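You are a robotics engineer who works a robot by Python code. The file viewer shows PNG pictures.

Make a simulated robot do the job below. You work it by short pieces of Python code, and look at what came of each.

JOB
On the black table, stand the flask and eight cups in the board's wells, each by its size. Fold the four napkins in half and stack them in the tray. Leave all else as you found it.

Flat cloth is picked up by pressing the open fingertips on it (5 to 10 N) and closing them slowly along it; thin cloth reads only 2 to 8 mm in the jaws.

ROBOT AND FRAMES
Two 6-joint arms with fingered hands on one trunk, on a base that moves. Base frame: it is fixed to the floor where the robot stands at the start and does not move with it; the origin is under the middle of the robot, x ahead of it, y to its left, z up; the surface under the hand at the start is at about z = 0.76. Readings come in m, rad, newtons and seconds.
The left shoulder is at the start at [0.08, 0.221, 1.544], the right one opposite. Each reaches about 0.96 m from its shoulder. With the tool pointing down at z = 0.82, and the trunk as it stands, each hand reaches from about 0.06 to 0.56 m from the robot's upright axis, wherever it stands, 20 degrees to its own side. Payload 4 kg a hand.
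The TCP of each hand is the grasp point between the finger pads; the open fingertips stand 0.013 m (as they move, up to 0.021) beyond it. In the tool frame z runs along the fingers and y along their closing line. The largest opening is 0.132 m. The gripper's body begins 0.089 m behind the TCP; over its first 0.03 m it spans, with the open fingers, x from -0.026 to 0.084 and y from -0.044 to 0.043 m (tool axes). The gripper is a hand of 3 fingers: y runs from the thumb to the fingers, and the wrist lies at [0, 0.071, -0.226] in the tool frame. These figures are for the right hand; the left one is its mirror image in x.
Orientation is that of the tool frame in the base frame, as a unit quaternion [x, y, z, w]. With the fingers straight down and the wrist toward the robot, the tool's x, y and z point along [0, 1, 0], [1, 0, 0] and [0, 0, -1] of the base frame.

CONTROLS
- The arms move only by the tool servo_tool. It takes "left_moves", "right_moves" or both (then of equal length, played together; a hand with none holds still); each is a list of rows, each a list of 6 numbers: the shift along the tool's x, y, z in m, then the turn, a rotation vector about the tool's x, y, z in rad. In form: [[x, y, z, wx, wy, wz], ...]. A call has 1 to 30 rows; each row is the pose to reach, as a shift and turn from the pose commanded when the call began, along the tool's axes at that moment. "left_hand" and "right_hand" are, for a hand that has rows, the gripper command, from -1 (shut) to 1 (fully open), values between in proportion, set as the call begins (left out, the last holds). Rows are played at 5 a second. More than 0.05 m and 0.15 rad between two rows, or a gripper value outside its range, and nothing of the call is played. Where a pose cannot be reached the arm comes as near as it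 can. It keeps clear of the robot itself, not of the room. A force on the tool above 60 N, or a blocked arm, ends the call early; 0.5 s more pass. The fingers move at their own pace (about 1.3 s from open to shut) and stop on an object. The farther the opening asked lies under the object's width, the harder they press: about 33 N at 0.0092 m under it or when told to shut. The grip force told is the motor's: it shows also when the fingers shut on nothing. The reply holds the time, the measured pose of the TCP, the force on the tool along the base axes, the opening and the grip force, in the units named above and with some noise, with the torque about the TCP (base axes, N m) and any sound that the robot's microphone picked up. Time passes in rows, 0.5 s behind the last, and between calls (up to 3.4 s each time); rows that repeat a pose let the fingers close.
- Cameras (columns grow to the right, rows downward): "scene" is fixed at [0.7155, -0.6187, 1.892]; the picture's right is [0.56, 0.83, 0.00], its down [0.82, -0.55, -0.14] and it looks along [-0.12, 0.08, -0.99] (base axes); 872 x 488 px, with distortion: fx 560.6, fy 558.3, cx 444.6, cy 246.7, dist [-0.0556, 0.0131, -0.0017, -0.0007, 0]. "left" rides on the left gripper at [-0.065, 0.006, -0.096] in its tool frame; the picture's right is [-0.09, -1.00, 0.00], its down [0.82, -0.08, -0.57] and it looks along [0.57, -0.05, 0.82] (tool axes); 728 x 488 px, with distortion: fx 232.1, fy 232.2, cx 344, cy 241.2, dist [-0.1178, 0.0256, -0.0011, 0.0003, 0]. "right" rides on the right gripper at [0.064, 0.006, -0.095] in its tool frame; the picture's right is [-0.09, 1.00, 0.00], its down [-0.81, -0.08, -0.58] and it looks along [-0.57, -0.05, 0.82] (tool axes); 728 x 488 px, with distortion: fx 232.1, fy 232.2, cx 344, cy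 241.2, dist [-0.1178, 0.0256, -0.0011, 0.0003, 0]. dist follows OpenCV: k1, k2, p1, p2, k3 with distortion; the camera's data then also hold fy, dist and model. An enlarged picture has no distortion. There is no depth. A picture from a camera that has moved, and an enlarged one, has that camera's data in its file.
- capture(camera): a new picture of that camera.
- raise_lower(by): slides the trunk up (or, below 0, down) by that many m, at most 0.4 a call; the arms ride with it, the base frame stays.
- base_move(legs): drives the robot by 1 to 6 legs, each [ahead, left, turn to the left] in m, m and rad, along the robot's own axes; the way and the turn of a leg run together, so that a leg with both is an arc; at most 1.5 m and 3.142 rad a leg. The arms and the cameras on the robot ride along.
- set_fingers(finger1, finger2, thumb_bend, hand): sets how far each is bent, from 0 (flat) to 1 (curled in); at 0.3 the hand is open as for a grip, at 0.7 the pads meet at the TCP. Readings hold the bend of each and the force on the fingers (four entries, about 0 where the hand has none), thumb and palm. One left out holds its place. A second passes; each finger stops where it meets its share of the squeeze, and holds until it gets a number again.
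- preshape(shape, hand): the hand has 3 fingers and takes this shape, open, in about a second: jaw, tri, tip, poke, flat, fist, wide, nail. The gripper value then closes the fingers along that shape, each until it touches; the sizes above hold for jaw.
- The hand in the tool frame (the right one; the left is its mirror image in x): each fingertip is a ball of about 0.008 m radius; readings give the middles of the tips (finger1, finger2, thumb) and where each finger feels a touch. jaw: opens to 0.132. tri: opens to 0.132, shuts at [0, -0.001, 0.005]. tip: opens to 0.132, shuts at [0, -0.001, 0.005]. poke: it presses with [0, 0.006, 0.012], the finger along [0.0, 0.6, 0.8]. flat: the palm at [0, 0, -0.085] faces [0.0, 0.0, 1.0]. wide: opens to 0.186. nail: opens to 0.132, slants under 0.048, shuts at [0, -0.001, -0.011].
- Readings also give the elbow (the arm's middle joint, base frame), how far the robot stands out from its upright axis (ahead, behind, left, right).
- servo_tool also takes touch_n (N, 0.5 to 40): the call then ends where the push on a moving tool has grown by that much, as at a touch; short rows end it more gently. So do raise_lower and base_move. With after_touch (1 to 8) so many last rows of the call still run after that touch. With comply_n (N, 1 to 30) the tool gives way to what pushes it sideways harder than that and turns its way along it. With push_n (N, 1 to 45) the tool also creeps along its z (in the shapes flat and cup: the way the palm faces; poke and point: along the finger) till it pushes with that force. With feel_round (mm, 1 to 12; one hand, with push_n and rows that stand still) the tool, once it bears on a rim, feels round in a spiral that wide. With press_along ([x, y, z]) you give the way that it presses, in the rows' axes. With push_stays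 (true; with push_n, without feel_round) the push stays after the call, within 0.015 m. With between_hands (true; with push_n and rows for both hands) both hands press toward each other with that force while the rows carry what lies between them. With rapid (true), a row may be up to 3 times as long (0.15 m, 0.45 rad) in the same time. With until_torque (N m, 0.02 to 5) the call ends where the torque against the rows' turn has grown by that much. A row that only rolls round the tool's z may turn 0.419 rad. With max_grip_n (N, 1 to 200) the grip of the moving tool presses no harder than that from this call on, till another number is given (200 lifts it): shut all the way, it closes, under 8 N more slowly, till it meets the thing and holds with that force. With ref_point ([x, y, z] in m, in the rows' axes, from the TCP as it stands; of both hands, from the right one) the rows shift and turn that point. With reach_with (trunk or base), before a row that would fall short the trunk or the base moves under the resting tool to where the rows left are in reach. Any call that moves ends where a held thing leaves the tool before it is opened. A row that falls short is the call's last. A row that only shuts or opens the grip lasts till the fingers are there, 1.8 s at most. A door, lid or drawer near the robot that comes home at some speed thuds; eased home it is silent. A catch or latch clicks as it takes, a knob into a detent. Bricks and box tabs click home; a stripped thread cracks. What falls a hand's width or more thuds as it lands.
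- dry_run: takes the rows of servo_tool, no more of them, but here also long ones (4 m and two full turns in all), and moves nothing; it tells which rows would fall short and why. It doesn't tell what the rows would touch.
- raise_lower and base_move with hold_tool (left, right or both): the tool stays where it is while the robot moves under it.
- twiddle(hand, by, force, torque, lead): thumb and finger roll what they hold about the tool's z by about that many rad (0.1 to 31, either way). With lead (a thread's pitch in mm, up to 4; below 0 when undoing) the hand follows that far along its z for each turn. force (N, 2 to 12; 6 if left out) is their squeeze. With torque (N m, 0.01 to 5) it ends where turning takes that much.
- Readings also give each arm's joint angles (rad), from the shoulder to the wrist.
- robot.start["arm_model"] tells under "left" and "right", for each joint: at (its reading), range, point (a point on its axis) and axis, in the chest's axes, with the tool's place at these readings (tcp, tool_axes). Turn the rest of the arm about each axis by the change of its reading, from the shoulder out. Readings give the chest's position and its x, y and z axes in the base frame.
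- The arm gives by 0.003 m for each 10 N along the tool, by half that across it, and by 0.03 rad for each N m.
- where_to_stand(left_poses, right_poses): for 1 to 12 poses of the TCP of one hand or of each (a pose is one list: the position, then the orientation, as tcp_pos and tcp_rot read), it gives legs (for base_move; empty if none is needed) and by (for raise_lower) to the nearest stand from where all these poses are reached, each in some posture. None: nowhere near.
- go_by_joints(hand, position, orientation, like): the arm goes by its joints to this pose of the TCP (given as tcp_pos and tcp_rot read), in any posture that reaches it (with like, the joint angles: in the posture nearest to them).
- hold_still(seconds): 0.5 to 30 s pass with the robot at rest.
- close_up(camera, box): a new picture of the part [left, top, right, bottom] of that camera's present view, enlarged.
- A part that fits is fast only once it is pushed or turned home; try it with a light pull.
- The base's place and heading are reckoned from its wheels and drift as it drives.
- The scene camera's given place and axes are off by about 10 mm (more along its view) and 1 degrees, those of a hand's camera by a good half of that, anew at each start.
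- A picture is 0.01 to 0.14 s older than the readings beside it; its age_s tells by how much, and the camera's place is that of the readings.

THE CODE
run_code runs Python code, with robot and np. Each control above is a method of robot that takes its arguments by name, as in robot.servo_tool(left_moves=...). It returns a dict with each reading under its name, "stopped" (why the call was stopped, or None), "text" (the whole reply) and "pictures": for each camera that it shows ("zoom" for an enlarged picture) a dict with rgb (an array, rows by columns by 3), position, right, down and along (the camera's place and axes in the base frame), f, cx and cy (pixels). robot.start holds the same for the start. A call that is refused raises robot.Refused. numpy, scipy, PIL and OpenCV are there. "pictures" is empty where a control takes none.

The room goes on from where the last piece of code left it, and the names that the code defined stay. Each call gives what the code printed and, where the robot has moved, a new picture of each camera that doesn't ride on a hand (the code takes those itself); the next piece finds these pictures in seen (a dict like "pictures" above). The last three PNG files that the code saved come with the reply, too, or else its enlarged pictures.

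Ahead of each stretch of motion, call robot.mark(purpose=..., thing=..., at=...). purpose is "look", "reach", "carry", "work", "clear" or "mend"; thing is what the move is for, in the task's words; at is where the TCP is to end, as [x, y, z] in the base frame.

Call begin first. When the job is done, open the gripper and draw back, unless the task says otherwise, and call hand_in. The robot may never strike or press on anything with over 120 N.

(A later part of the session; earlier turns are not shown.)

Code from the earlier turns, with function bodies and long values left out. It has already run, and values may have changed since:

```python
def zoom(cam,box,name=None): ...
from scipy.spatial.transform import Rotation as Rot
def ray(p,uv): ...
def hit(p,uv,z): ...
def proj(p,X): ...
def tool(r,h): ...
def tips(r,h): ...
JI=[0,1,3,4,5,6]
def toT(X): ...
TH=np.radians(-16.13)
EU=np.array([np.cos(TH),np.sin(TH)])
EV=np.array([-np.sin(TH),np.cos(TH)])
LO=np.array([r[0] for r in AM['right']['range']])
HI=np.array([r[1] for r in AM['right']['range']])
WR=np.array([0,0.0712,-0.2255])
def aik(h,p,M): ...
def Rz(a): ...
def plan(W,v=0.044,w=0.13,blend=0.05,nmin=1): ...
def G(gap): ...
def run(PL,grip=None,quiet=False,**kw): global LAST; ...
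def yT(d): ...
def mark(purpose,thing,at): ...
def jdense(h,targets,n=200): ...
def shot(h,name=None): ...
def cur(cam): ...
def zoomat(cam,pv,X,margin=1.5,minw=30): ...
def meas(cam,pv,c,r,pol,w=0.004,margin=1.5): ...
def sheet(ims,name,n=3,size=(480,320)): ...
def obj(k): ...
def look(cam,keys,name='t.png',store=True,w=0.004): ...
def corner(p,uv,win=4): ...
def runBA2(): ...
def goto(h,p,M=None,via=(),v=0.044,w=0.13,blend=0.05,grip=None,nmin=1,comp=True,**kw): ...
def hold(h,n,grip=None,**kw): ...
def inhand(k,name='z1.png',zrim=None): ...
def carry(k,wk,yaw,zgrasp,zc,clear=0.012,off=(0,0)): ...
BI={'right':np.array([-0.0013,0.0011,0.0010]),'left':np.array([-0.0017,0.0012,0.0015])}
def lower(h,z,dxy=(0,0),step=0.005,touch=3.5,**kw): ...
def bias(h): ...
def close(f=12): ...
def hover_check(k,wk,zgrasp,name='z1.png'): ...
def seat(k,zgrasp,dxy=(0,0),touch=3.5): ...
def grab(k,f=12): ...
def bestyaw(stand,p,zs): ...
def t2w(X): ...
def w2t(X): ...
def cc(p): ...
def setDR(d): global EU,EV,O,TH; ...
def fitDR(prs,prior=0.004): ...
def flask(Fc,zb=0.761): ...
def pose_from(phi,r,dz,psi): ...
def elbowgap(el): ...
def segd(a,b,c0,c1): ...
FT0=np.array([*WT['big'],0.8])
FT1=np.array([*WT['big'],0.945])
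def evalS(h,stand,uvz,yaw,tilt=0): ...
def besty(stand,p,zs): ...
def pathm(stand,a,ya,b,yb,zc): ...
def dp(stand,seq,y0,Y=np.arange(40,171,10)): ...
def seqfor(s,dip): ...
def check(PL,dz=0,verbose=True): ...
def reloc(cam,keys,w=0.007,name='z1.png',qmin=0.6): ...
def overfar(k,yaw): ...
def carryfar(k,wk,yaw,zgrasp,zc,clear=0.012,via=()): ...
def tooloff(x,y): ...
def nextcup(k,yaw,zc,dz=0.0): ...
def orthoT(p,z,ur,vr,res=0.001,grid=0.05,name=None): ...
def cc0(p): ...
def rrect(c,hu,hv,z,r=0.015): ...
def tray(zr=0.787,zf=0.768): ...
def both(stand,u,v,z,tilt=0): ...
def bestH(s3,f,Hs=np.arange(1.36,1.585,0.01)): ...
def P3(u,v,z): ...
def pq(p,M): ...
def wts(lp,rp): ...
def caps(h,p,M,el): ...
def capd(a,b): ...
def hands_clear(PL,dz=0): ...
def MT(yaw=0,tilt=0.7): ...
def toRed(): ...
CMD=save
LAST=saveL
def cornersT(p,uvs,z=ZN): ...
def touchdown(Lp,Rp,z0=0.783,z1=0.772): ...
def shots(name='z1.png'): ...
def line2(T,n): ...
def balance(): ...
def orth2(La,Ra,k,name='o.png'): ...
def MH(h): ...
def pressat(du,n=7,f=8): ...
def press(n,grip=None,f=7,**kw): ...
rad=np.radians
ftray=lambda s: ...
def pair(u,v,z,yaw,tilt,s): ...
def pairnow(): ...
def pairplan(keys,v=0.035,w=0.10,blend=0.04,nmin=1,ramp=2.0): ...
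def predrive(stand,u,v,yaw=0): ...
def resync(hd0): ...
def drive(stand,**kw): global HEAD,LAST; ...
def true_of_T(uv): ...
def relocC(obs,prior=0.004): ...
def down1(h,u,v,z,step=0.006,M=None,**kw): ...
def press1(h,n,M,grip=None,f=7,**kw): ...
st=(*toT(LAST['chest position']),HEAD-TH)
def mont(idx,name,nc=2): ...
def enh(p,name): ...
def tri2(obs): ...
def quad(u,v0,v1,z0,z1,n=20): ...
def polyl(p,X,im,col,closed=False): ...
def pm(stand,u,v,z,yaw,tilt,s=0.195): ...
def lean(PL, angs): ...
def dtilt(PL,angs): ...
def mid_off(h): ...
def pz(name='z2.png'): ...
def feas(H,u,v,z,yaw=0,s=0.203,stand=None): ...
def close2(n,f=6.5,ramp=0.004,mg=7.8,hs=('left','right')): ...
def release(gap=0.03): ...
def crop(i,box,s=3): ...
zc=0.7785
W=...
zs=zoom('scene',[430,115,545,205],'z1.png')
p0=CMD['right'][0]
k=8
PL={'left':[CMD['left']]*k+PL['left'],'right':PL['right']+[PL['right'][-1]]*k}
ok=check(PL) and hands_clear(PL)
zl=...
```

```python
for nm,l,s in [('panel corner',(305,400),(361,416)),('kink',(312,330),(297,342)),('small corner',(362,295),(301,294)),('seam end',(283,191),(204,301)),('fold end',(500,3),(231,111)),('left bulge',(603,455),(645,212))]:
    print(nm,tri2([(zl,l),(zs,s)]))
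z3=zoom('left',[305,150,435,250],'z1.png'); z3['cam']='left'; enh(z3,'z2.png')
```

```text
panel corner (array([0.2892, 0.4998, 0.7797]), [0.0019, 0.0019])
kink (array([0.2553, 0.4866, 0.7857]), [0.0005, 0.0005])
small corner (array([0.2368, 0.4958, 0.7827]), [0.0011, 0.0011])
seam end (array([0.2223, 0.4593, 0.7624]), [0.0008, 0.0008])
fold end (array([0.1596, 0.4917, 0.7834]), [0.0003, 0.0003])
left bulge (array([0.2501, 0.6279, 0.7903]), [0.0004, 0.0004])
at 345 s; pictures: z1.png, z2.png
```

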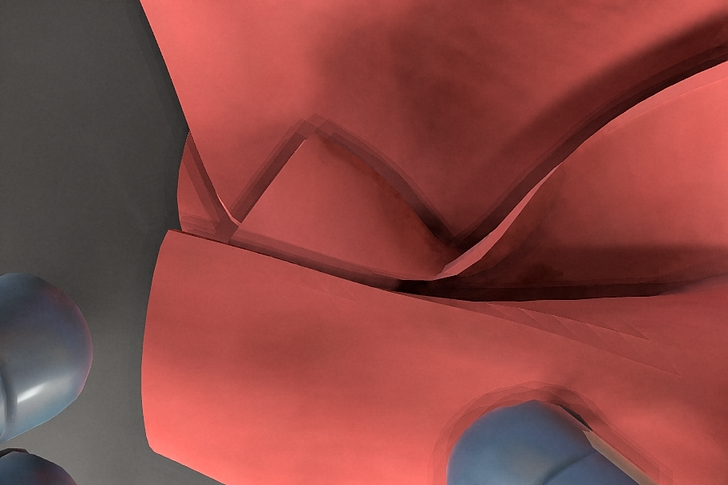

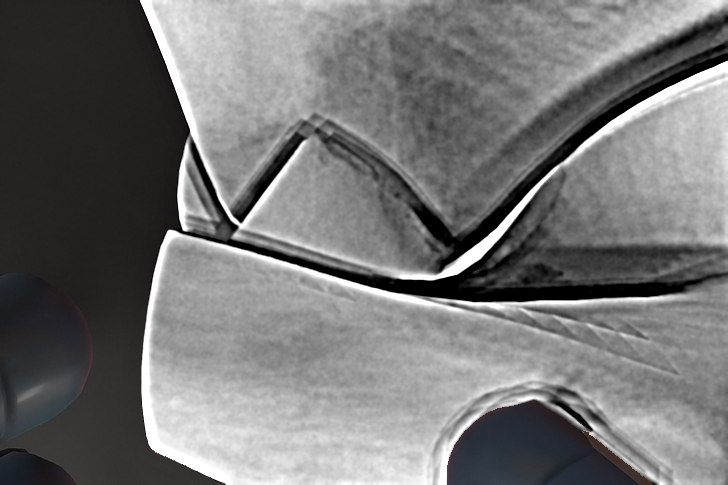

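```python
YAW=-69; TILT={'left':0,'right':0}
p1=P3(0.2665,0.512,0.806)-BI['left']; p2=P3(0.2665,0.512,0.783)-BI['left']
A={'left':[(p1,MH('left'))]*2+[(p1+(p2-p1)*t,MH('left')) for t in (0.3,0.6,0.85,1)]}
if check(A) and hands_clear(A):
    run(A,grip={'left':G(0.058)},touch_n=4)
    a=shot('left','z1.png'); zl=zoom('left',[220,110,480,290],'z2.png'); zl['cam']='left'; print(toT(tips(LAST,'left')).round(4).tolist(),tips(LAST,'left')[:,2])
```

```text
left rows 6 margins [1.15 1.13 1.19 2.42 0.15 2.31] dmax 0.630 dq 0.03 elbowgap 0.117 flask 0.094
hand-hand 0.065  hand-flask 0.080  zmin 0.784 vmax 0.512
t=347.9 stop=None chest z 1.534
 left p=[ 0.4938 -0.4212  0.7814] err(mm)=[-0.2  1.3 -2.6] rot=[-0.002 -0.002 -0.006] F=[0.2, -0.7, 0.0] gap=0.0577 grip=0.1
  >> left joints allow a turn about the tool's z of: [2.094, -3.84]
[[0.2673, 0.4744], [0.2902, 0.4823], [0.2513, 0.5492]] [0.7755 0.7754 0.7769]
at 348 s; pictures: scene, z1.png, z2.png
```

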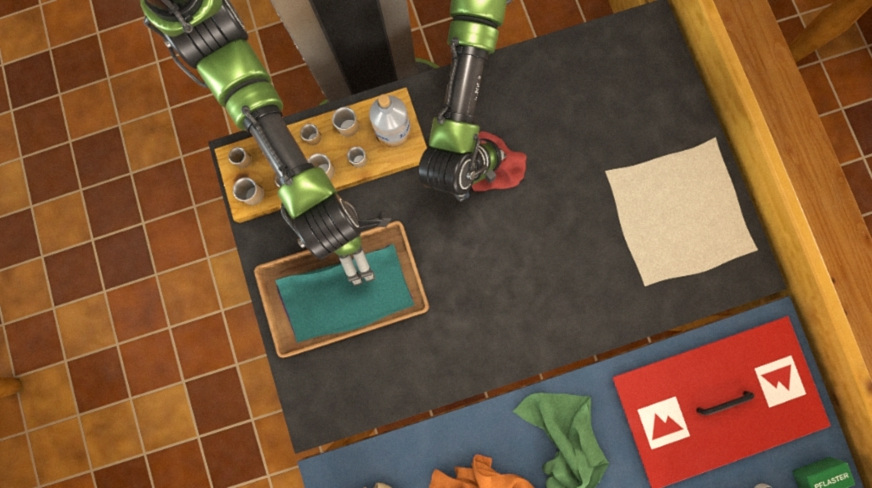

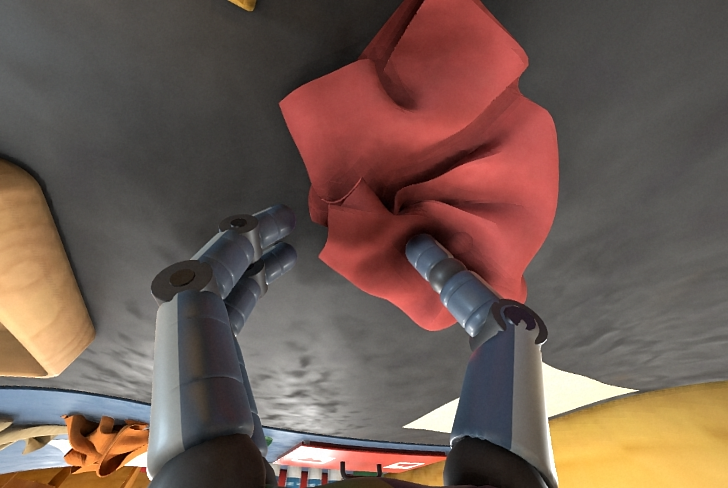

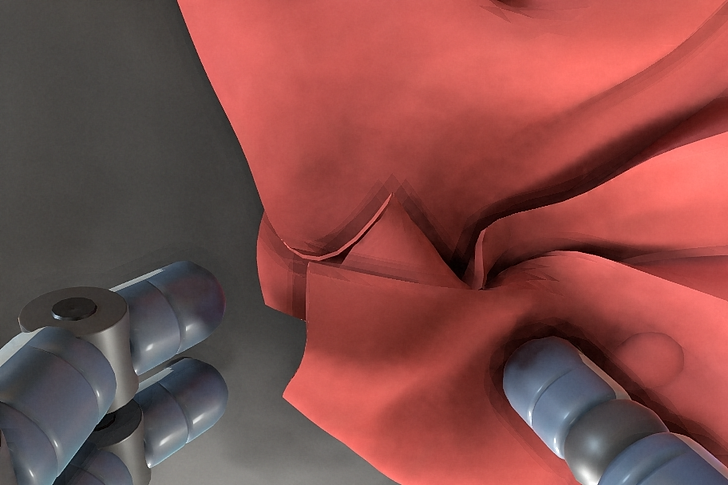

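```python
for z_ in (0.765,0.770,0.775,0.780,0.785,0.79):
    print(z_,toT(hit(cc(zl),np.array([(285,397),(307,263),(392,193),(265,305),(650,355),(400,483)],float),z_)).round(4).tolist())
zs2=zoom('scene',[440,140,540,215],'z1.png')
```

```text
0.765 [[0.2925, 0.5065], [0.257, 0.497], [0.2361, 0.5061], [0.2703, 0.4927], [0.2442, 0.5789], [0.3072, 0.5467]]
0.77 [[0.2886, 0.5054], [0.2547, 0.4963], [0.2346, 0.5049], [0.2673, 0.4922], [0.2424, 0.5745], [0.3026, 0.5437]]
0.775 [[0.2846, 0.5042], [0.2523, 0.4956], [0.2332, 0.5038], [0.2644, 0.4916], [0.2407, 0.5701], [0.298, 0.5407]]
0.78 [[0.2807, 0.503], [0.25, 0.4948], [0.2318, 0.5026], [0.2615, 0.4911], [0.2389, 0.5657], [0.2934, 0.5378]]
0.785 [[0.2768, 0.5019], [0.2476, 0.4941], [0.2304, 0.5015], [0.2585, 0.4905], [0.2371, 0.5613], [0.2888, 0.5348]]
0.79 [[0.2728, 0.5007], [0.2453, 0.4933], [0.229, 0.5003], [0.2556, 0.49], [0.2353, 0.5568], [0.2842, 0.5318]]
at 348 s; pictures: z1.png
```

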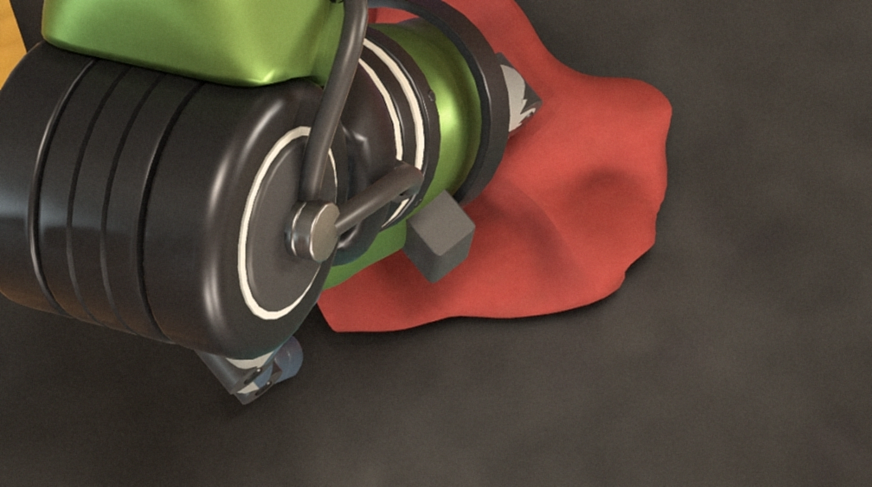

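```python
print(tri2([(zl,(285,397)),(zs2,(333,330))]))
```

```text
(array([0.2856, 0.5042, 0.7738]), [0.0003, 0.0003])
at 348 s; pictures: none, as the robot has not moved
```

```python
p0=CMD['left'][0].copy(); Mt=MT(-69,-4)
A={'left':[(p0-[0,0,0.001],MT(-69,-2))]+[(p0-[0,0,0.002],Mt)]*6+[(p0-[0,0,0.002+0.0001*i],MT(-69,-4)) for i in range(15)]}
if check(A):
    r=run(A,grip={'left':-1},max_grip_n=7.5); print(r['left_fingertips'],r['left_finger forces'])
    a=shot('left','z1.png'); zl=zoom('left',[220,110,480,290],'z2.png'); zl['cam']='left'
```

```text
left rows 22 margins [1.13 1.18 1.11 2.41 0.18 2.36] dmax 0.645 dq 0.04 elbowgap 0.123 flask 0.088
t=352.5 stop=None chest z 1.534
 left p=[ 0.494  -0.4216  0.7796] err(mm)=[ 0.   0.9 -1. ] rot=[-0.001 -0.007 -0.006] F=[0.9, 0.8, 4.3] gap=0.0000 grip=7.2
  >> left joints allow a turn about the tool's z of: [2.269, -3.84]
[[-0.0124, 0.0061, 0.0072], [0.0119, 0.0051, 0.0058], [0.0001, -0.0127, 0.0059]] [0.0, 0.0, 0.1, 0.0, 0.1, 0.0]
at 353 s; pictures: scene, z1.png, z2.png
```

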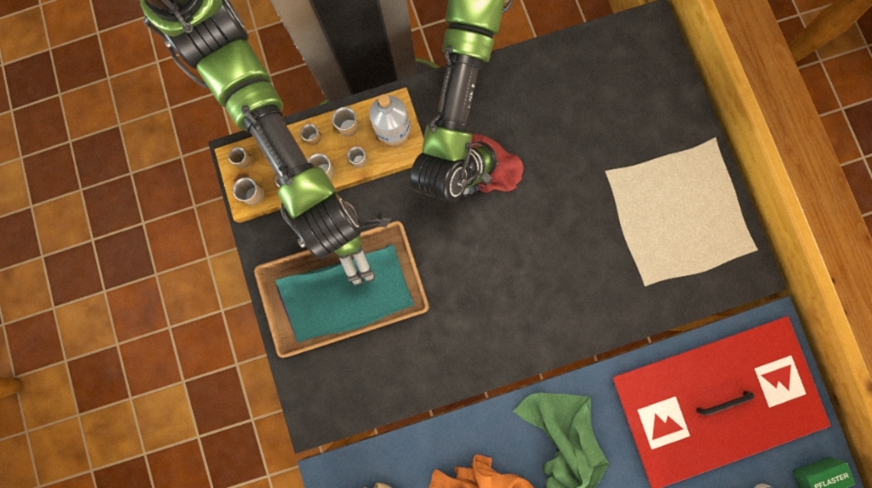

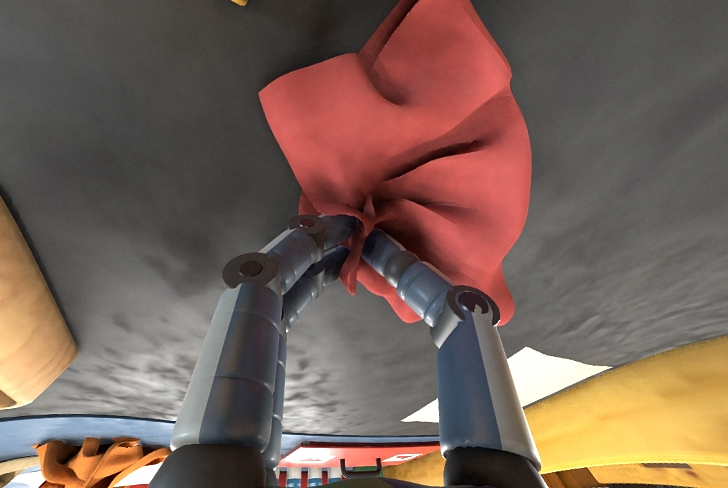

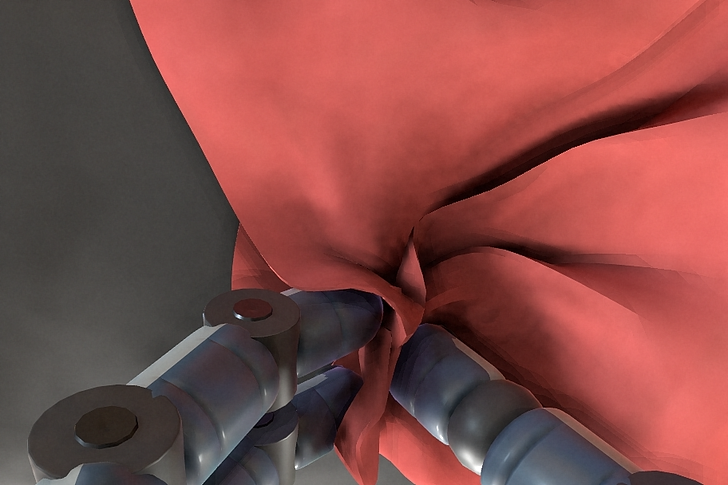

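```python
for (u,v,z) in [(0.275,0.52,0.86),(0.29,0.56,0.95),(0.31,0.62,1.03),(0.33,0.66,1.10),(0.30,0.72,1.10),(0.26,0.78,1.10)]:
    out=[]
    for y in (-60,-40,-20,0,20,40):
        m=[(round(float(evalS('left',(*st,1.534),[u,v,z],rad(y),rad(t))),2),t) for t in range(0,80,5)]; ok=[t for mm,t in m if mm>0.05]
        out.append((y,(ok[0],ok[-1]) if ok else None))
    print(u,v,z,out)
```

```text
0.275 0.52 0.86 [(-60, (10, 75)), (-40, (15, 75)), (-20, (15, 75)), (0, (15, 75)), (20, (10, 70)), (40, (0, 60))]
0.29 0.56 0.95 [(-60, (25, 75)), (-40, (30, 65)), (-20, (30, 75)), (0, (30, 75)), (20, (30, 75)), (40, (25, 75))]
0.31 0.62 1.03 [(-60, (40, 75)), (-40, (40, 55)), (-20, (40, 55)), (0, (40, 75)), (20, (40, 75)), (40, (40, 75))]
0.33 0.66 1.1 [(-60, (75, 75)), (-40, (60, 75)), (-20, (50, 60)), (0, (50, 70)), (20, (50, 75)), (40, (55, 75))]
0.3 0.72 1.1 [(-60, None), (-40, (65, 75)), (-20, (55, 55)), (0, (50, 50)), (20, (50, 75)), (40, (50, 75))]
0.26 0.78 1.1 [(-60, None), (-40, None), (-20, (60, 75)), (0, None), (20, None), (40, (75, 75))]
at 353 s; pictures: none, as the robot has not moved
```

```python
W={'left':[(P3(u,v,z)-BI['left'],MT(y,t)) for u,v,z,y,t in[(0.272,0.516,0.85,-62,14),(0.295,0.57,0.95,-30,36),(0.318,0.65,1.04,0,50),(0.325,0.72,1.10,20,59)]]}
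PL=plan(W,v=0.024,w=0.11,blend=0.05)
if check(PL) and hands_clear(PL):
    mark('mend','red napkin',P3(0.325,0.72,1.10))
    run(PL); print(LAST['left_fingertips'])
    a=shot('left','z1.png'); zs=zoom('scene',[500,90,700,250],'z2.png')
```

```text
left rows 20 margins [1.14 0.67 0.13 2.42 0.17 2.27] dmax 0.632 dq 0.15 elbowgap 0.022 flask 0.094
hand-hand 0.059  hand-flask 0.079  zmin 0.789 vmax 0.720
t=357.0 stop=None chest z 1.534
 left p=[ 0.6068 -0.2381  1.099 ] err(mm)=[-1.4  1.  -2. ] rot=[-0.002 -0.001 -0.003] F=[-2.8, -1.3, -2.5] gap=0.0000 grip=7.4
  >> left joints allow a turn about the tool's z of: [2.967, -0.349]
[[-0.0124, 0.0061, 0.0072], [0.0116, 0.0041, 0.0059], [-0.0005, -0.0112, 0.0049]]
at 358 s; pictures: scene, z1.png, z2.png
```

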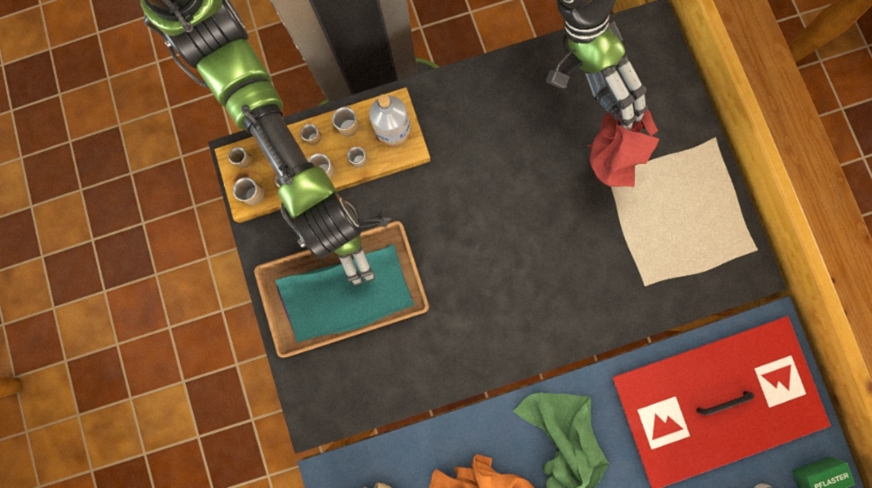

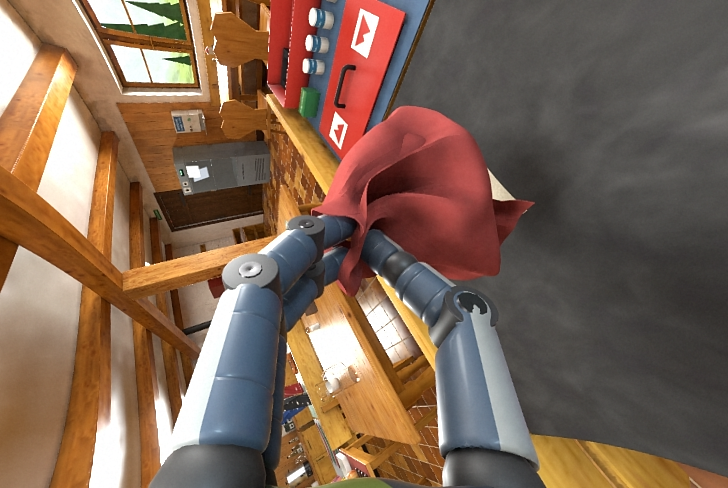

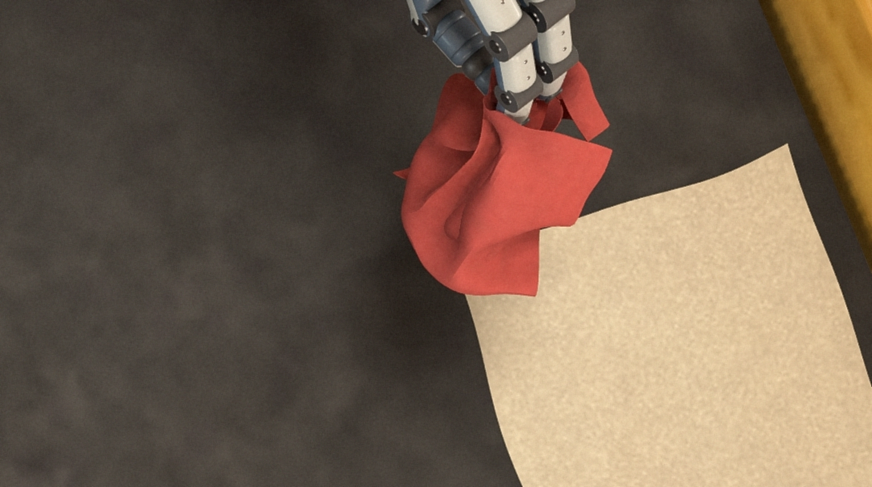

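```python
zl=zoom('left',[290,90,570,310],'z1.png'); zl['cam']='left'
zs=zoom('scene',[565,95,680,200],'z2.png')
zl2=zoom('left',[460,160,560,260],'z3.png'); zl2['cam']='left'
```

```text
at 358 s; pictures: z1.png, z2.png, z3.png
```

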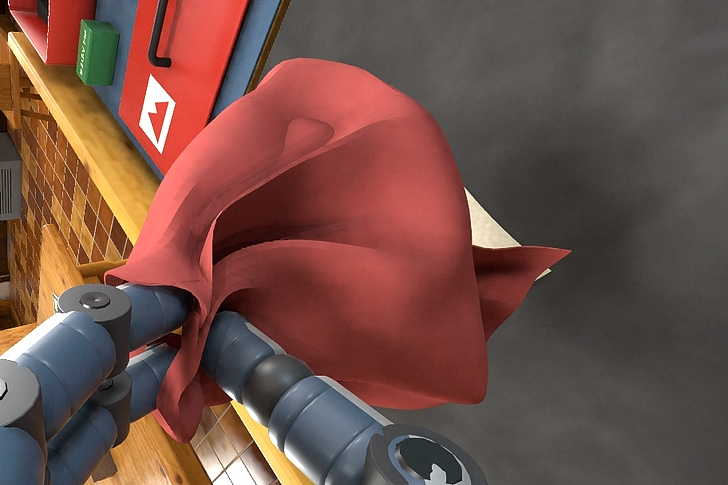

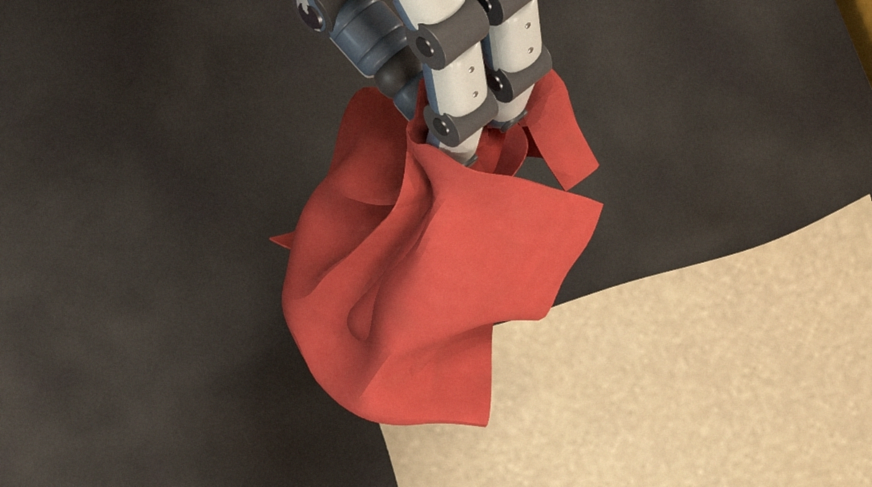

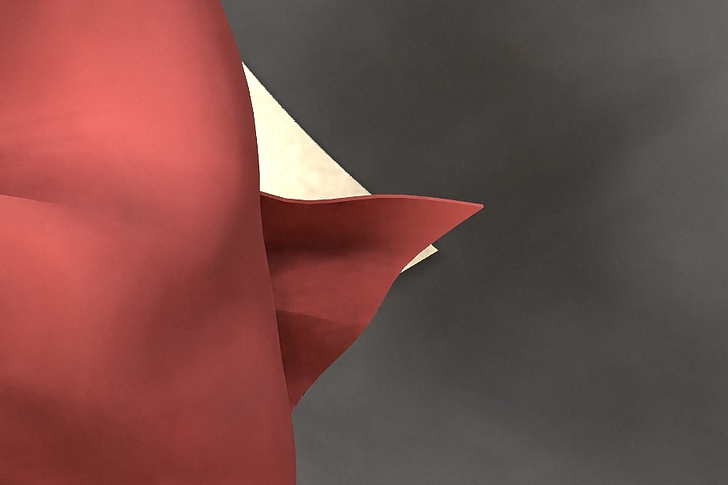

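```python
print('free corner',tri2([(zl,(571,251)),(zs,(270,238))]))
print('patch',tri2([(zl,(312,132)),(zs,(362,318))]))
for l in [(485,402),(400,408),(290,60)]:
    for s in [(365,88),(488,426),(283,300),(380,422)]: print(l,s,tri2([(zl,l),(zs,s)]))
print(toT(LAST['left_tcp_pos']),LAST['left_tcp_pos'][2])
```

```text
free corner (array([0.3056, 0.7035, 0.9336]), [0.0006, 0.0006])
patch (array([0.3668, 0.6895, 1.0353]), [0.0011, 0.0011])
(485, 402) (365, 88) (array([0.2754, 0.7389, 0.9875]), [0.0004, 0.0004])
(485, 402) (488, 426) (array([0.3247, 0.8673, 0.7334]), [0.0571, 0.0571])
(485, 402) (283, 300) (array([0.3074, 0.7079, 0.9885]), [0.0406, 0.0406])
(485, 402) (380, 422) (array([0.3271, 0.7673, 0.8863]), [0.0598, 0.0598])
(400, 408) (365, 88) (array([0.2879, 0.7203, 1.0429]), [0.0037, 0.0037])
(400, 408) (488, 426) (array([0.3464, 0.8005, 0.9047]), [0.0582, 0.0582])
(400, 408) (283, 300) (array([0.3178, 0.6873, 1.0485]), [0.0419, 0.0419])
(400, 408) (380, 422) (array([0.3412, 0.7327, 0.9848]), [0.0603, 0.0603])
(290, 60) (365, 88) (array([0.3151, 0.6651, 1.1207]), [0.0206, 0.0206])
(290, 60) (488, 426) (array([0.4144, 0.706 , 1.0138]), [0.0192, 0.0192])
(290, 60) (283, 300) (array([0.358 , 0.6606, 1.0664]), [0.0036, 0.0036])
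(290, 60) (380, 422) (array([0.4015, 0.6853, 1.0216]), [0.0029, 0.0029])
[0.3228 0.7209] 1.099
at 358 s; pictures: none, as the robot has not moved
```

```python
zs3=zoom('scene',[585,135,625,160],'z1.png')
def R3(X): return np.r_[toT(X),X[2]]
def D3(d): return np.array([d[:2]@EU,d[:2]@EV,d[2]])
def edgedir(p,a_,b_,q,c_,d_):
    n1=np.cross(*ray(cc(p),np.array([a_,b_],float))); n2=np.cross(*ray(cc(q),np.array([c_,d_],float)))
    d=np.cross(n1,n2); d/=np.linalg.norm(d); d=D3(d); return (d if d[2]>0 else -d).round(3)
for nm,l in (('upper',(420,197)),('lower',(400,272))):
    for s in ((294,233),(291,249)):
        print(nm,s,edgedir(zl2,(483,207),l,zs,(270,238),s))
```

```text
upper (294, 233) [ 0.254 -0.079  0.964]
upper (291, 249) [0.693 0.271 0.669]
lower (294, 233) [-0.032 -0.963  0.267]
lower (291, 249) [-0.111 -0.555  0.825]
at 358 s; pictures: z1.png
```

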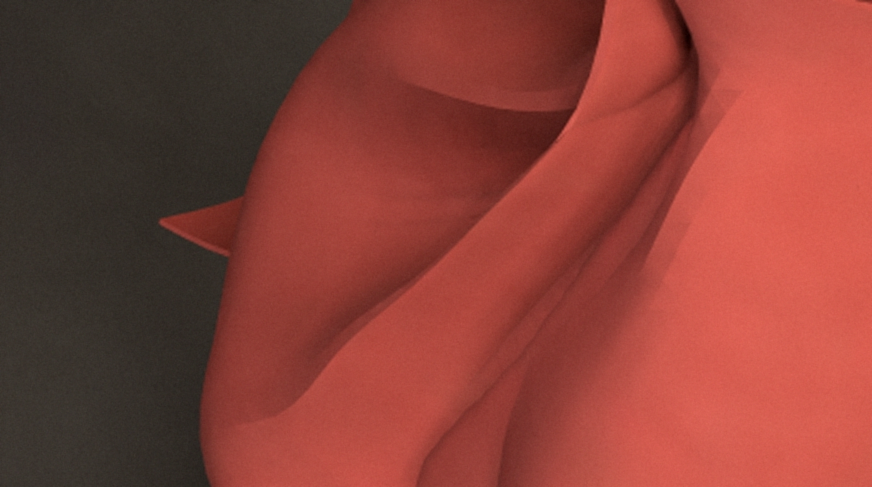

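```python
def evalM(h,stand,uvz,Mt):
    u0,v0,hd,H=stand; c=np.array([u0,v0,H]); Rh=Rz(hd)
    p=Rh.T@(np.array(uvz)-c); M=Rh.T@Mt
    a_=aik(h,p,M)
    if a_ is None: return -1,None
    q,el,d,r=a_; mg=np.minimum(q-LO,HI-q)[JI]
    w=Rh@(p+M@WR)+c; e=Rh@el+c
    fl=segd(e,w,FT0,FT1)-0.075-0.012
    return round(float(min(mg.min(),(0.721-d)*8,abs(q[5])-0.2,(r-0.06)*3,elbowgap(el)*10,fl*8)),2),q.round(2)
nrm=lambda x: np.array(x,float)/np.linalg.norm(x)
Yc=np.array([0.3056,0.7035,0.9336]); e1=nrm([0.693,0.271,0.669]); e2=nrm([0.032,0.963,-0.267]); nn=nrm(np.cross(e1,e2)); e1o=np.cross(e2,nn)
print(nn,e1o,LAST['right_joint angles'])
for sg in(1,-1):
  for phi in(-30,-15,0,15,30,45):
    zt=np.cos(rad(phi))*e2+np.sin(rad(phi))*e1o; row=[]
    for psi in(-30,0,30):
        yt=Rot.from_rotvec(zt*rad(psi)).apply(sg*nn); Mt=np.c_[np.cross(yt,zt),yt,zt]
        row.append(evalM('right',(*st,1.534),Yc+0.02*e2+0.018*e1o,Mt))
    print(sg,phi,zt.round(2),[r_[0] for r_ in row],row[1][1])
```

```text
[-0.7202  0.2075  0.662 ] [0.693  0.1711 0.7003] [-0.047, -0.279, 0.0, 1.78, 0.068, -1.766, 0.25]
1 -30 [-0.32  0.75 -0.58] [0.42, 0.77, 0.62] [-0.77  0.25  0.    1.26  0.08 -0.99 -1.46]
1 -15 [-0.15  0.89 -0.44] [0.14, 0.54, 0.79] [-0.81  0.13  0.    1.32 -0.01 -0.74 -1.21]
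1 0 [ 0.03  0.96 -0.27] [0.08, 0.28, 0.57] [-0.87  0.06  0.    1.29 -0.3  -0.48 -0.74]
1 15 [ 0.21  0.97 -0.08] [0.25, 0.18, 0.23] [-0.97  0.05  0.    1.16 -1.1  -0.38  0.25]
1 30 [0.37 0.92 0.12] [0.1, 0.21, 0.03] [-1.07  0.13  0.    0.9  -1.75 -0.59  1.12]
1 45 [0.51 0.8  0.31] [-1, -1, 0.17] None
-1 -30 [-0.32  0.75 -0.58] [-1, -1, 0.13] None
-1 -15 [-0.15  0.89 -0.44] [0.11, 0.07, 0.14] [-0.58  0.45  0.    0.54  1.74 -1.49  0.31]
-1 0 [ 0.03  0.96 -0.27] [0.14, 0.03, 0.02] [-0.62  0.42  0.    0.43  1.97 -1.47 -0.01]
-1 15 [ 0.21  0.97 -0.08] [0.05, -1, -1] None
-1 30 [0.37 0.92 0.12] [-1, -1, -1] None
-1 45 [0.51 0.8  0.31] [-1, -1, -1] None
at 358 s; pictures: none, as the robot has not moved
```

```python
def Mb(Mt): return Rz(TH)@Mt
def Pb(x): return P3(*x)
phi=-15; zt=np.cos(rad(phi))*e2+np.sin(rad(phi))*e1o
for psi in(-20,0,20):
    yt=Rot.from_rotvec(zt*rad(psi)).apply(nn); print(psi,yt.round(2))
psi=-15 if abs(Rot.from_rotvec(zt*rad(-15)).apply(nn)[2])<abs(Rot.from_rotvec(zt*rad(15)).apply(nn)[2]) else 15
yt=Rot.from_rotvec(zt*rad(psi)).apply(nn); Mg=np.c_[np.cross(yt,zt),yt,zt]; Tg=Yc+0.018*e2+0.016*e1o
print(psi,Mg.round(2),Tg,evalM('right',(*st,1.534),Tg,Mg))
W={'right':jdense('right',[(Pb(Tg-0.085*zt),Mb(Mg))])}
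PL=plan(W,v=0.04,w=0.13,blend=0.005)
print([np.round(R3(p),2).tolist() for p,M in PL['right']])
ok=check(PL) and hands_clear(PL); hands_clear({'right':[(Pb(Tg),Mb(Mg))]})
if ok:
    mark('mend','red napkin',Pb(Tg))
    run(PL,grip={'right':G(0.045)}); b=shot('right','z1.png'); zr=zoom('right',[200,60,500,300],'z2.png'); zr['cam']='right'; zl=zoom('left',[400,90,680,310],'z3.png'); zl['cam']='left'
```

```text
-20 [-0.91  0.05  0.41]
0 [-0.72  0.21  0.66]
20 [-0.44  0.34  0.83]
-15 [[-0.47 -0.87 -0.15]
 [-0.45  0.09  0.89]
 [-0.76  0.48 -0.44]] [0.3173 0.7236 0.94  ] (0.35, array([-0.82,  0.09,  0.  ,  1.32, -0.11, -0.55, -1.32]))
[[0.37, 0.26, 0.87], [0.38, 0.28, 0.87], [0.4, 0.3, 0.87], [0.4, 0.32, 0.88], [0.41, 0.34, 0.88], [0.42, 0.37, 0.89], [0.42, 0.39, 0.89], [0.42, 0.41, 0.9], [0.42, 0.43, 0.91], [0.42, 0.46, 0.91], [0.42, 0.48, 0.92], [0.41, 0.5, 0.93], [0.41, 0.52, 0.93], [0.4, 0.53, 0.94], [0.39, 0.55, 0.95], [0.38, 0.57, 0.95], [0.37, 0.59, 0.96], [0.36, 0.6, 0.96], [0.35, 0.62, 0.97], [0.34, 0.63, 0.97], [0.33, 0.64, 0.98], [0.33, 0.65, 0.98]]
right rows 22 margins [1.2  0.89 0.8  2.77 0.25 1.42] dmax 0.551 dq 0.10 elbowgap 0.063 flask 0.124
hand-hand 0.082  hand-flask 0.137  zmin 0.867 vmax 0.720
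hand-hand 0.052  hand-flask 0.121  zmin 0.940 vmax 0.724
t=362.5 stop=None chest z 1.534
 right p=[ 0.5935 -0.3102  0.9773] err(mm)=[ 0.1 -0.3 -0. ] rot=[-0.005 -0.003 -0.001] F=[0.1, 0.9, 2.8] gap=0.0454 grip=0.1
  >> right joints allow a turn about the tool's z of: [5.236, -0.524]
at 363 s; pictures: scene, z1.png, z2.png, z3.png
```

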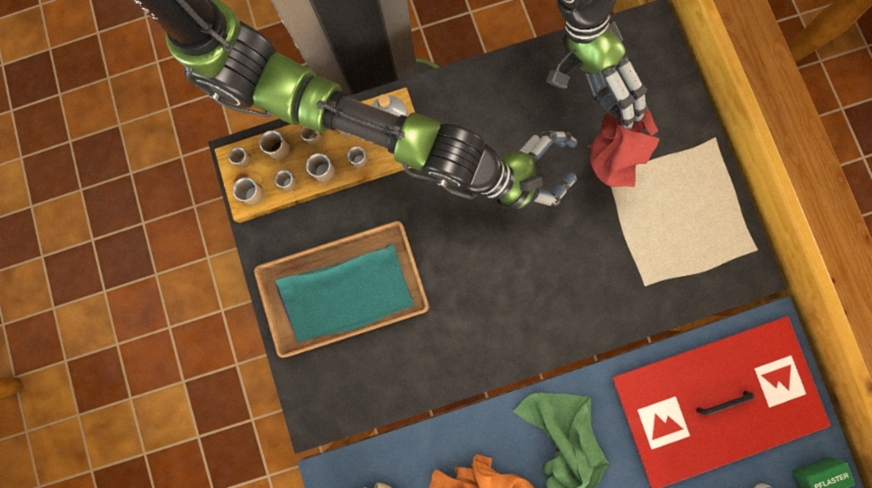

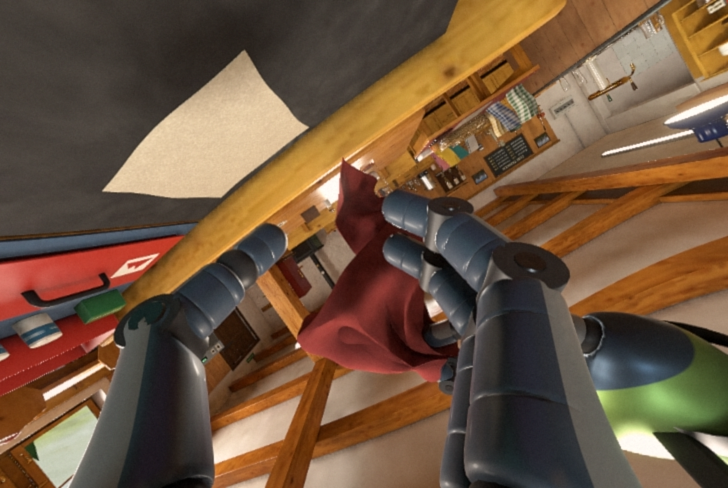

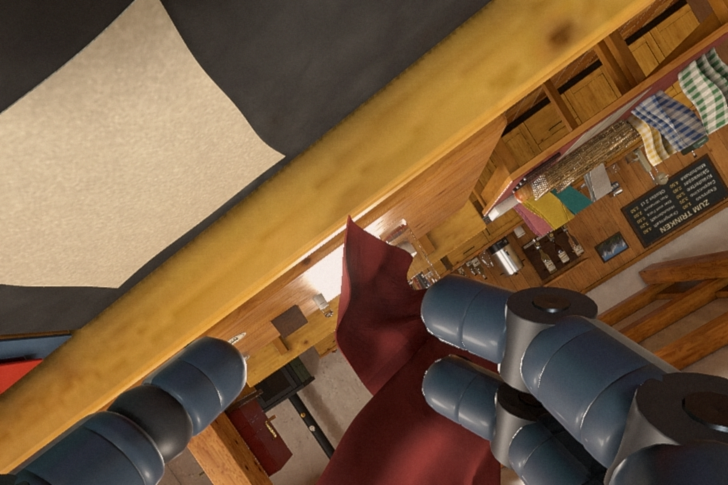

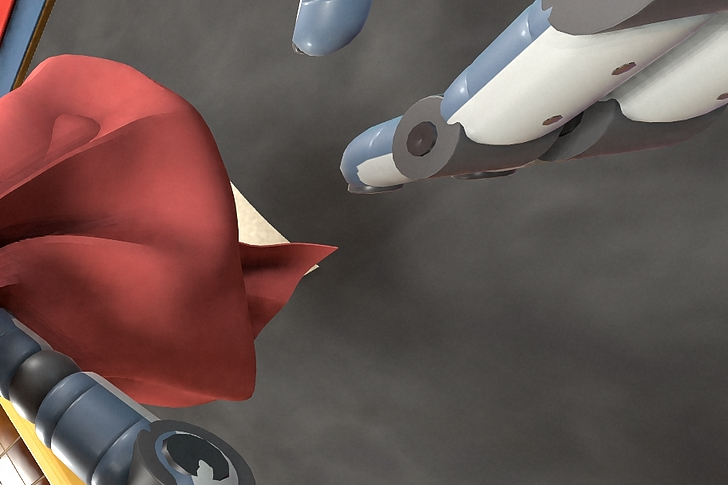

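```python
zr2=zoom('right',[310,145,410,265],'z2.png'); zr2['cam']='right'; enh(zr2,'z3.png')
print(tri2([(zl,(338,249)),(zr,(349,215))]), tri2([(zl,(338,249)),(zr,(349,215)),(zs,(270,238))]))
for nm,l in (('upper',(290,242)),('lower',(300,282))):
    for s in ((342,280),(385,243)):
        print(nm,s,edgedir(zl,(338,249),l,zr,(349,215),s))
for l in [(243,243),(256,338),(283,308),(300,282)]:
    for s in [(337,335),(375,395),(412,255),(420,290),(342,280)]:
        X,e=tri2([(zl,l),(zr,s)])
        if e[0]<0.005: print(l,s,X,e, 'dist',np.linalg.norm(X-Yc).round(3))
```

```text
(array([0.3054, 0.7029, 0.9364]), [0.0008, 0.0008]) (array([0.3057, 0.7032, 0.9361]), [0.001, 0.0006, 0.0005])
upper (342, 280) [0.659 0.257 0.707]
upper (385, 243) [-0.265 -0.391  0.881]
lower (342, 280) [ 0.018 -0.963  0.27 ]
lower (385, 243) [ 0.046 -0.994  0.101]
(243, 243) (342, 280) [0.3246 0.717  0.9524] [0.0021, 0.0021] dist 0.03
(256, 338) (412, 255) [0.2936 0.7384 0.9577] [0.0005, 0.0005] dist 0.044
(256, 338) (420, 290) [0.2957 0.7309 0.972 ] [0.003, 0.003] dist 0.048
(283, 308) (412, 255) [0.2955 0.7215 0.9594] [0.0014, 0.0014] dist 0.033
(283, 308) (420, 290) [0.2973 0.7158 0.9725] [0.0019, 0.0019] dist 0.042
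(300, 282) (412, 255) [0.2976 0.7099 0.9608] [0.0027, 0.0027] dist 0.029
(300, 282) (420, 290) [0.2992 0.7054 0.9729] [0.0004, 0.0004] dist 0.04
at 363 s; pictures: z2.png, z3.png
```

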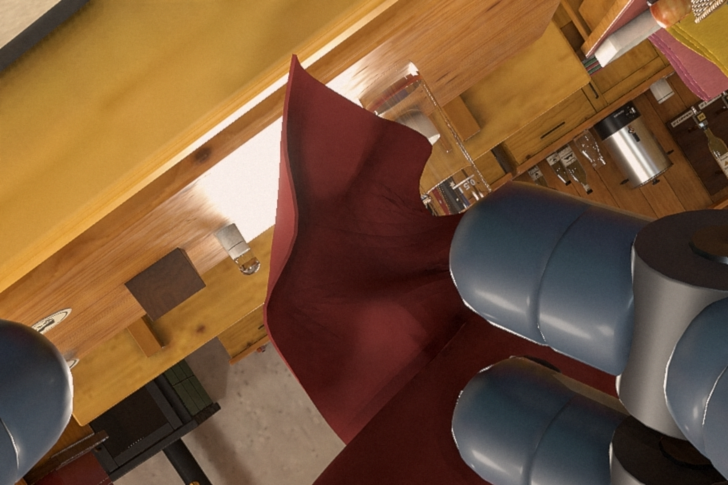

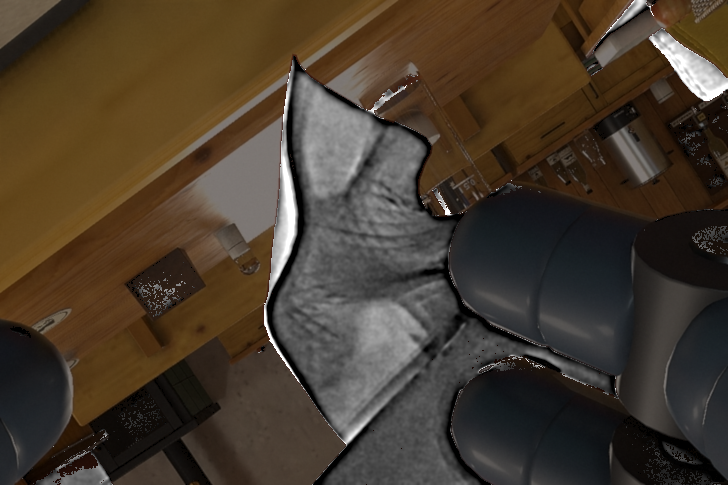

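```python
Tg=np.array([0.317,0.7235,0.9525])
PL=plan({'right':[(Pb(Tg),Mb(Mg))]},v=0.018,w=0.1)
if check(PL) and hands_clear(PL):
    run(PL,grip={'right':G(0.03)})
    zr=zoom('right',[230,110,470,300],'z1.png'); zr['cam']='right'; zl=zoom('left',[400,90,680,310],'z2.png'); zl['cam']='left'
```

```text
right rows 7 margins [1.05 1.09 0.96 2.77 1.33 1.44] dmax 0.604 dq 0.05 elbowgap 0.110 flask 0.112
hand-hand 0.044  hand-flask 0.126  zmin 0.953 vmax 0.723
t=364.5 stop=None chest z 1.534
 right p=[ 0.6027 -0.2333  0.9521] err(mm)=[ 0.7  0.7 -0.4] rot=[-0.005 -0.003 -0.001] F=[0.2, 1.4, 3.7] gap=0.0314 grip=0.0
  >> right joints allow a turn about the tool's z of: [5.934, -3.316]
at 365 s; pictures: scene, z1.png, z2.png
```

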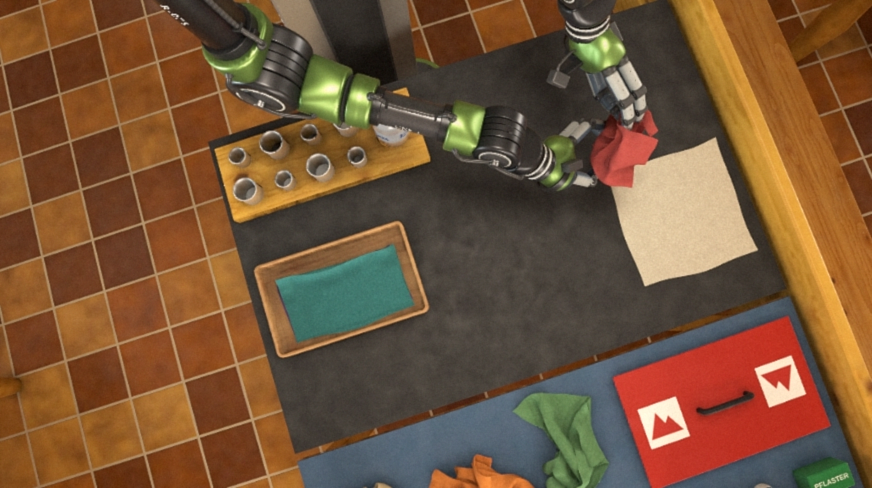

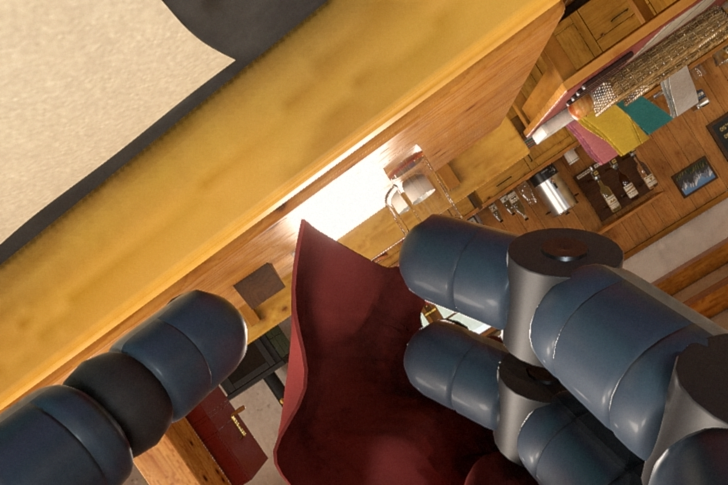

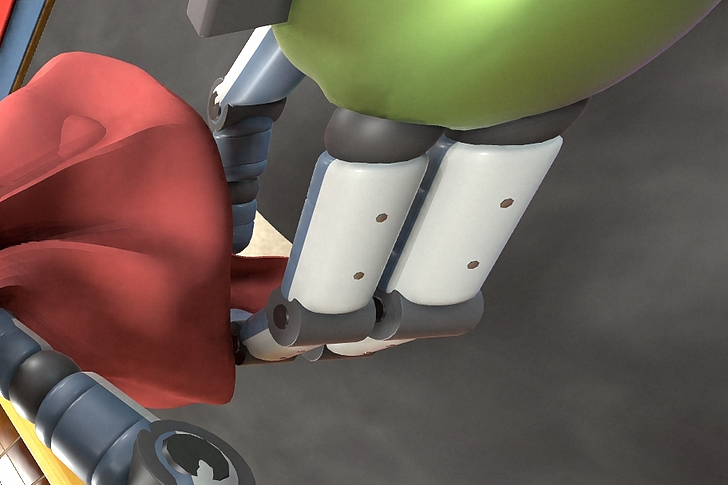

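```python
print(proj(cc(zr),Pb([0.3055,0.703,0.936])))
p,M=tool(LAST,'right')
for l in [(285,258),(260,256),(238,254)]:
    best=min(((tri2([(zl,l),(zr,s)]),s) for s in [(303,221),(301,250),(299,280),(300,310),(303,340),(304,370),(298,400),(288,425),(278,450)]),key=lambda t:t[0][1][0])
    X=best[0][0]; print(l,best,'tool',(M.T@(Pb(X)-p)).round(4))
```

```text
[295.7873 215.4035]
(285, 258) ((array([0.3132, 0.7149, 0.9429]), [0.0002, 0.0002]), (299, 280)) tool [ 0.0133 -0.0015 -0.0037]
(260, 256) ((array([0.3187, 0.7168, 0.9517]), [0.0001, 0.0001]), (303, 340)) tool [ 0.0032 -0.002  -0.0067]
(238, 254) ((array([0.3233, 0.72  , 0.9565]), [0.0006, 0.0006]), (304, 370)) tool [-0.004  -0.0034 -0.0067]
at 365 s; pictures: none, as the robot has not moved
```

```python
p0,M0=CMD['right']
A={'right':[(p0+M0@np.array([0,-0.002,0.009])*min(1,(i+1)/7),M0) for i in range(13)]}
if check(A) and hands_clear(A):
    r=run(A,grip={'right':-1},max_grip_n=7.5); print(r['right_fingertips'])
    zr=zoom('right',[230,110,470,300],'z1.png'); zr['cam']='right'; a=shot('left','z2.png')
```

```text
right rows 13 margins [1.04 1.24 1.2  2.75 1.42 1.67] dmax 0.612 dq 0.01 elbowgap 0.125 flask 0.111
hand-hand 0.041  hand-flask 0.125  zmin 0.948 vmax 0.731
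t=367.9 stop=None chest z 1.534
 right p=[ 0.6046 -0.2267  0.948 ] err(mm)=[ 0.1 -0.1  0.4] rot=[-0.005 -0.003 -0.001] F=[-0.2, 1.7, 3.7] gap=0.0000 grip=7.4
  >> right joints allow a turn about the tool's z of: [5.934, -0.524]
[[0.0121, 0.003, 0.0061], [-0.0118, 0.0045, 0.0076], [0.0, -0.0078, 0.0045]]
at 368 s; pictures: scene, z1.png, z2.png
```

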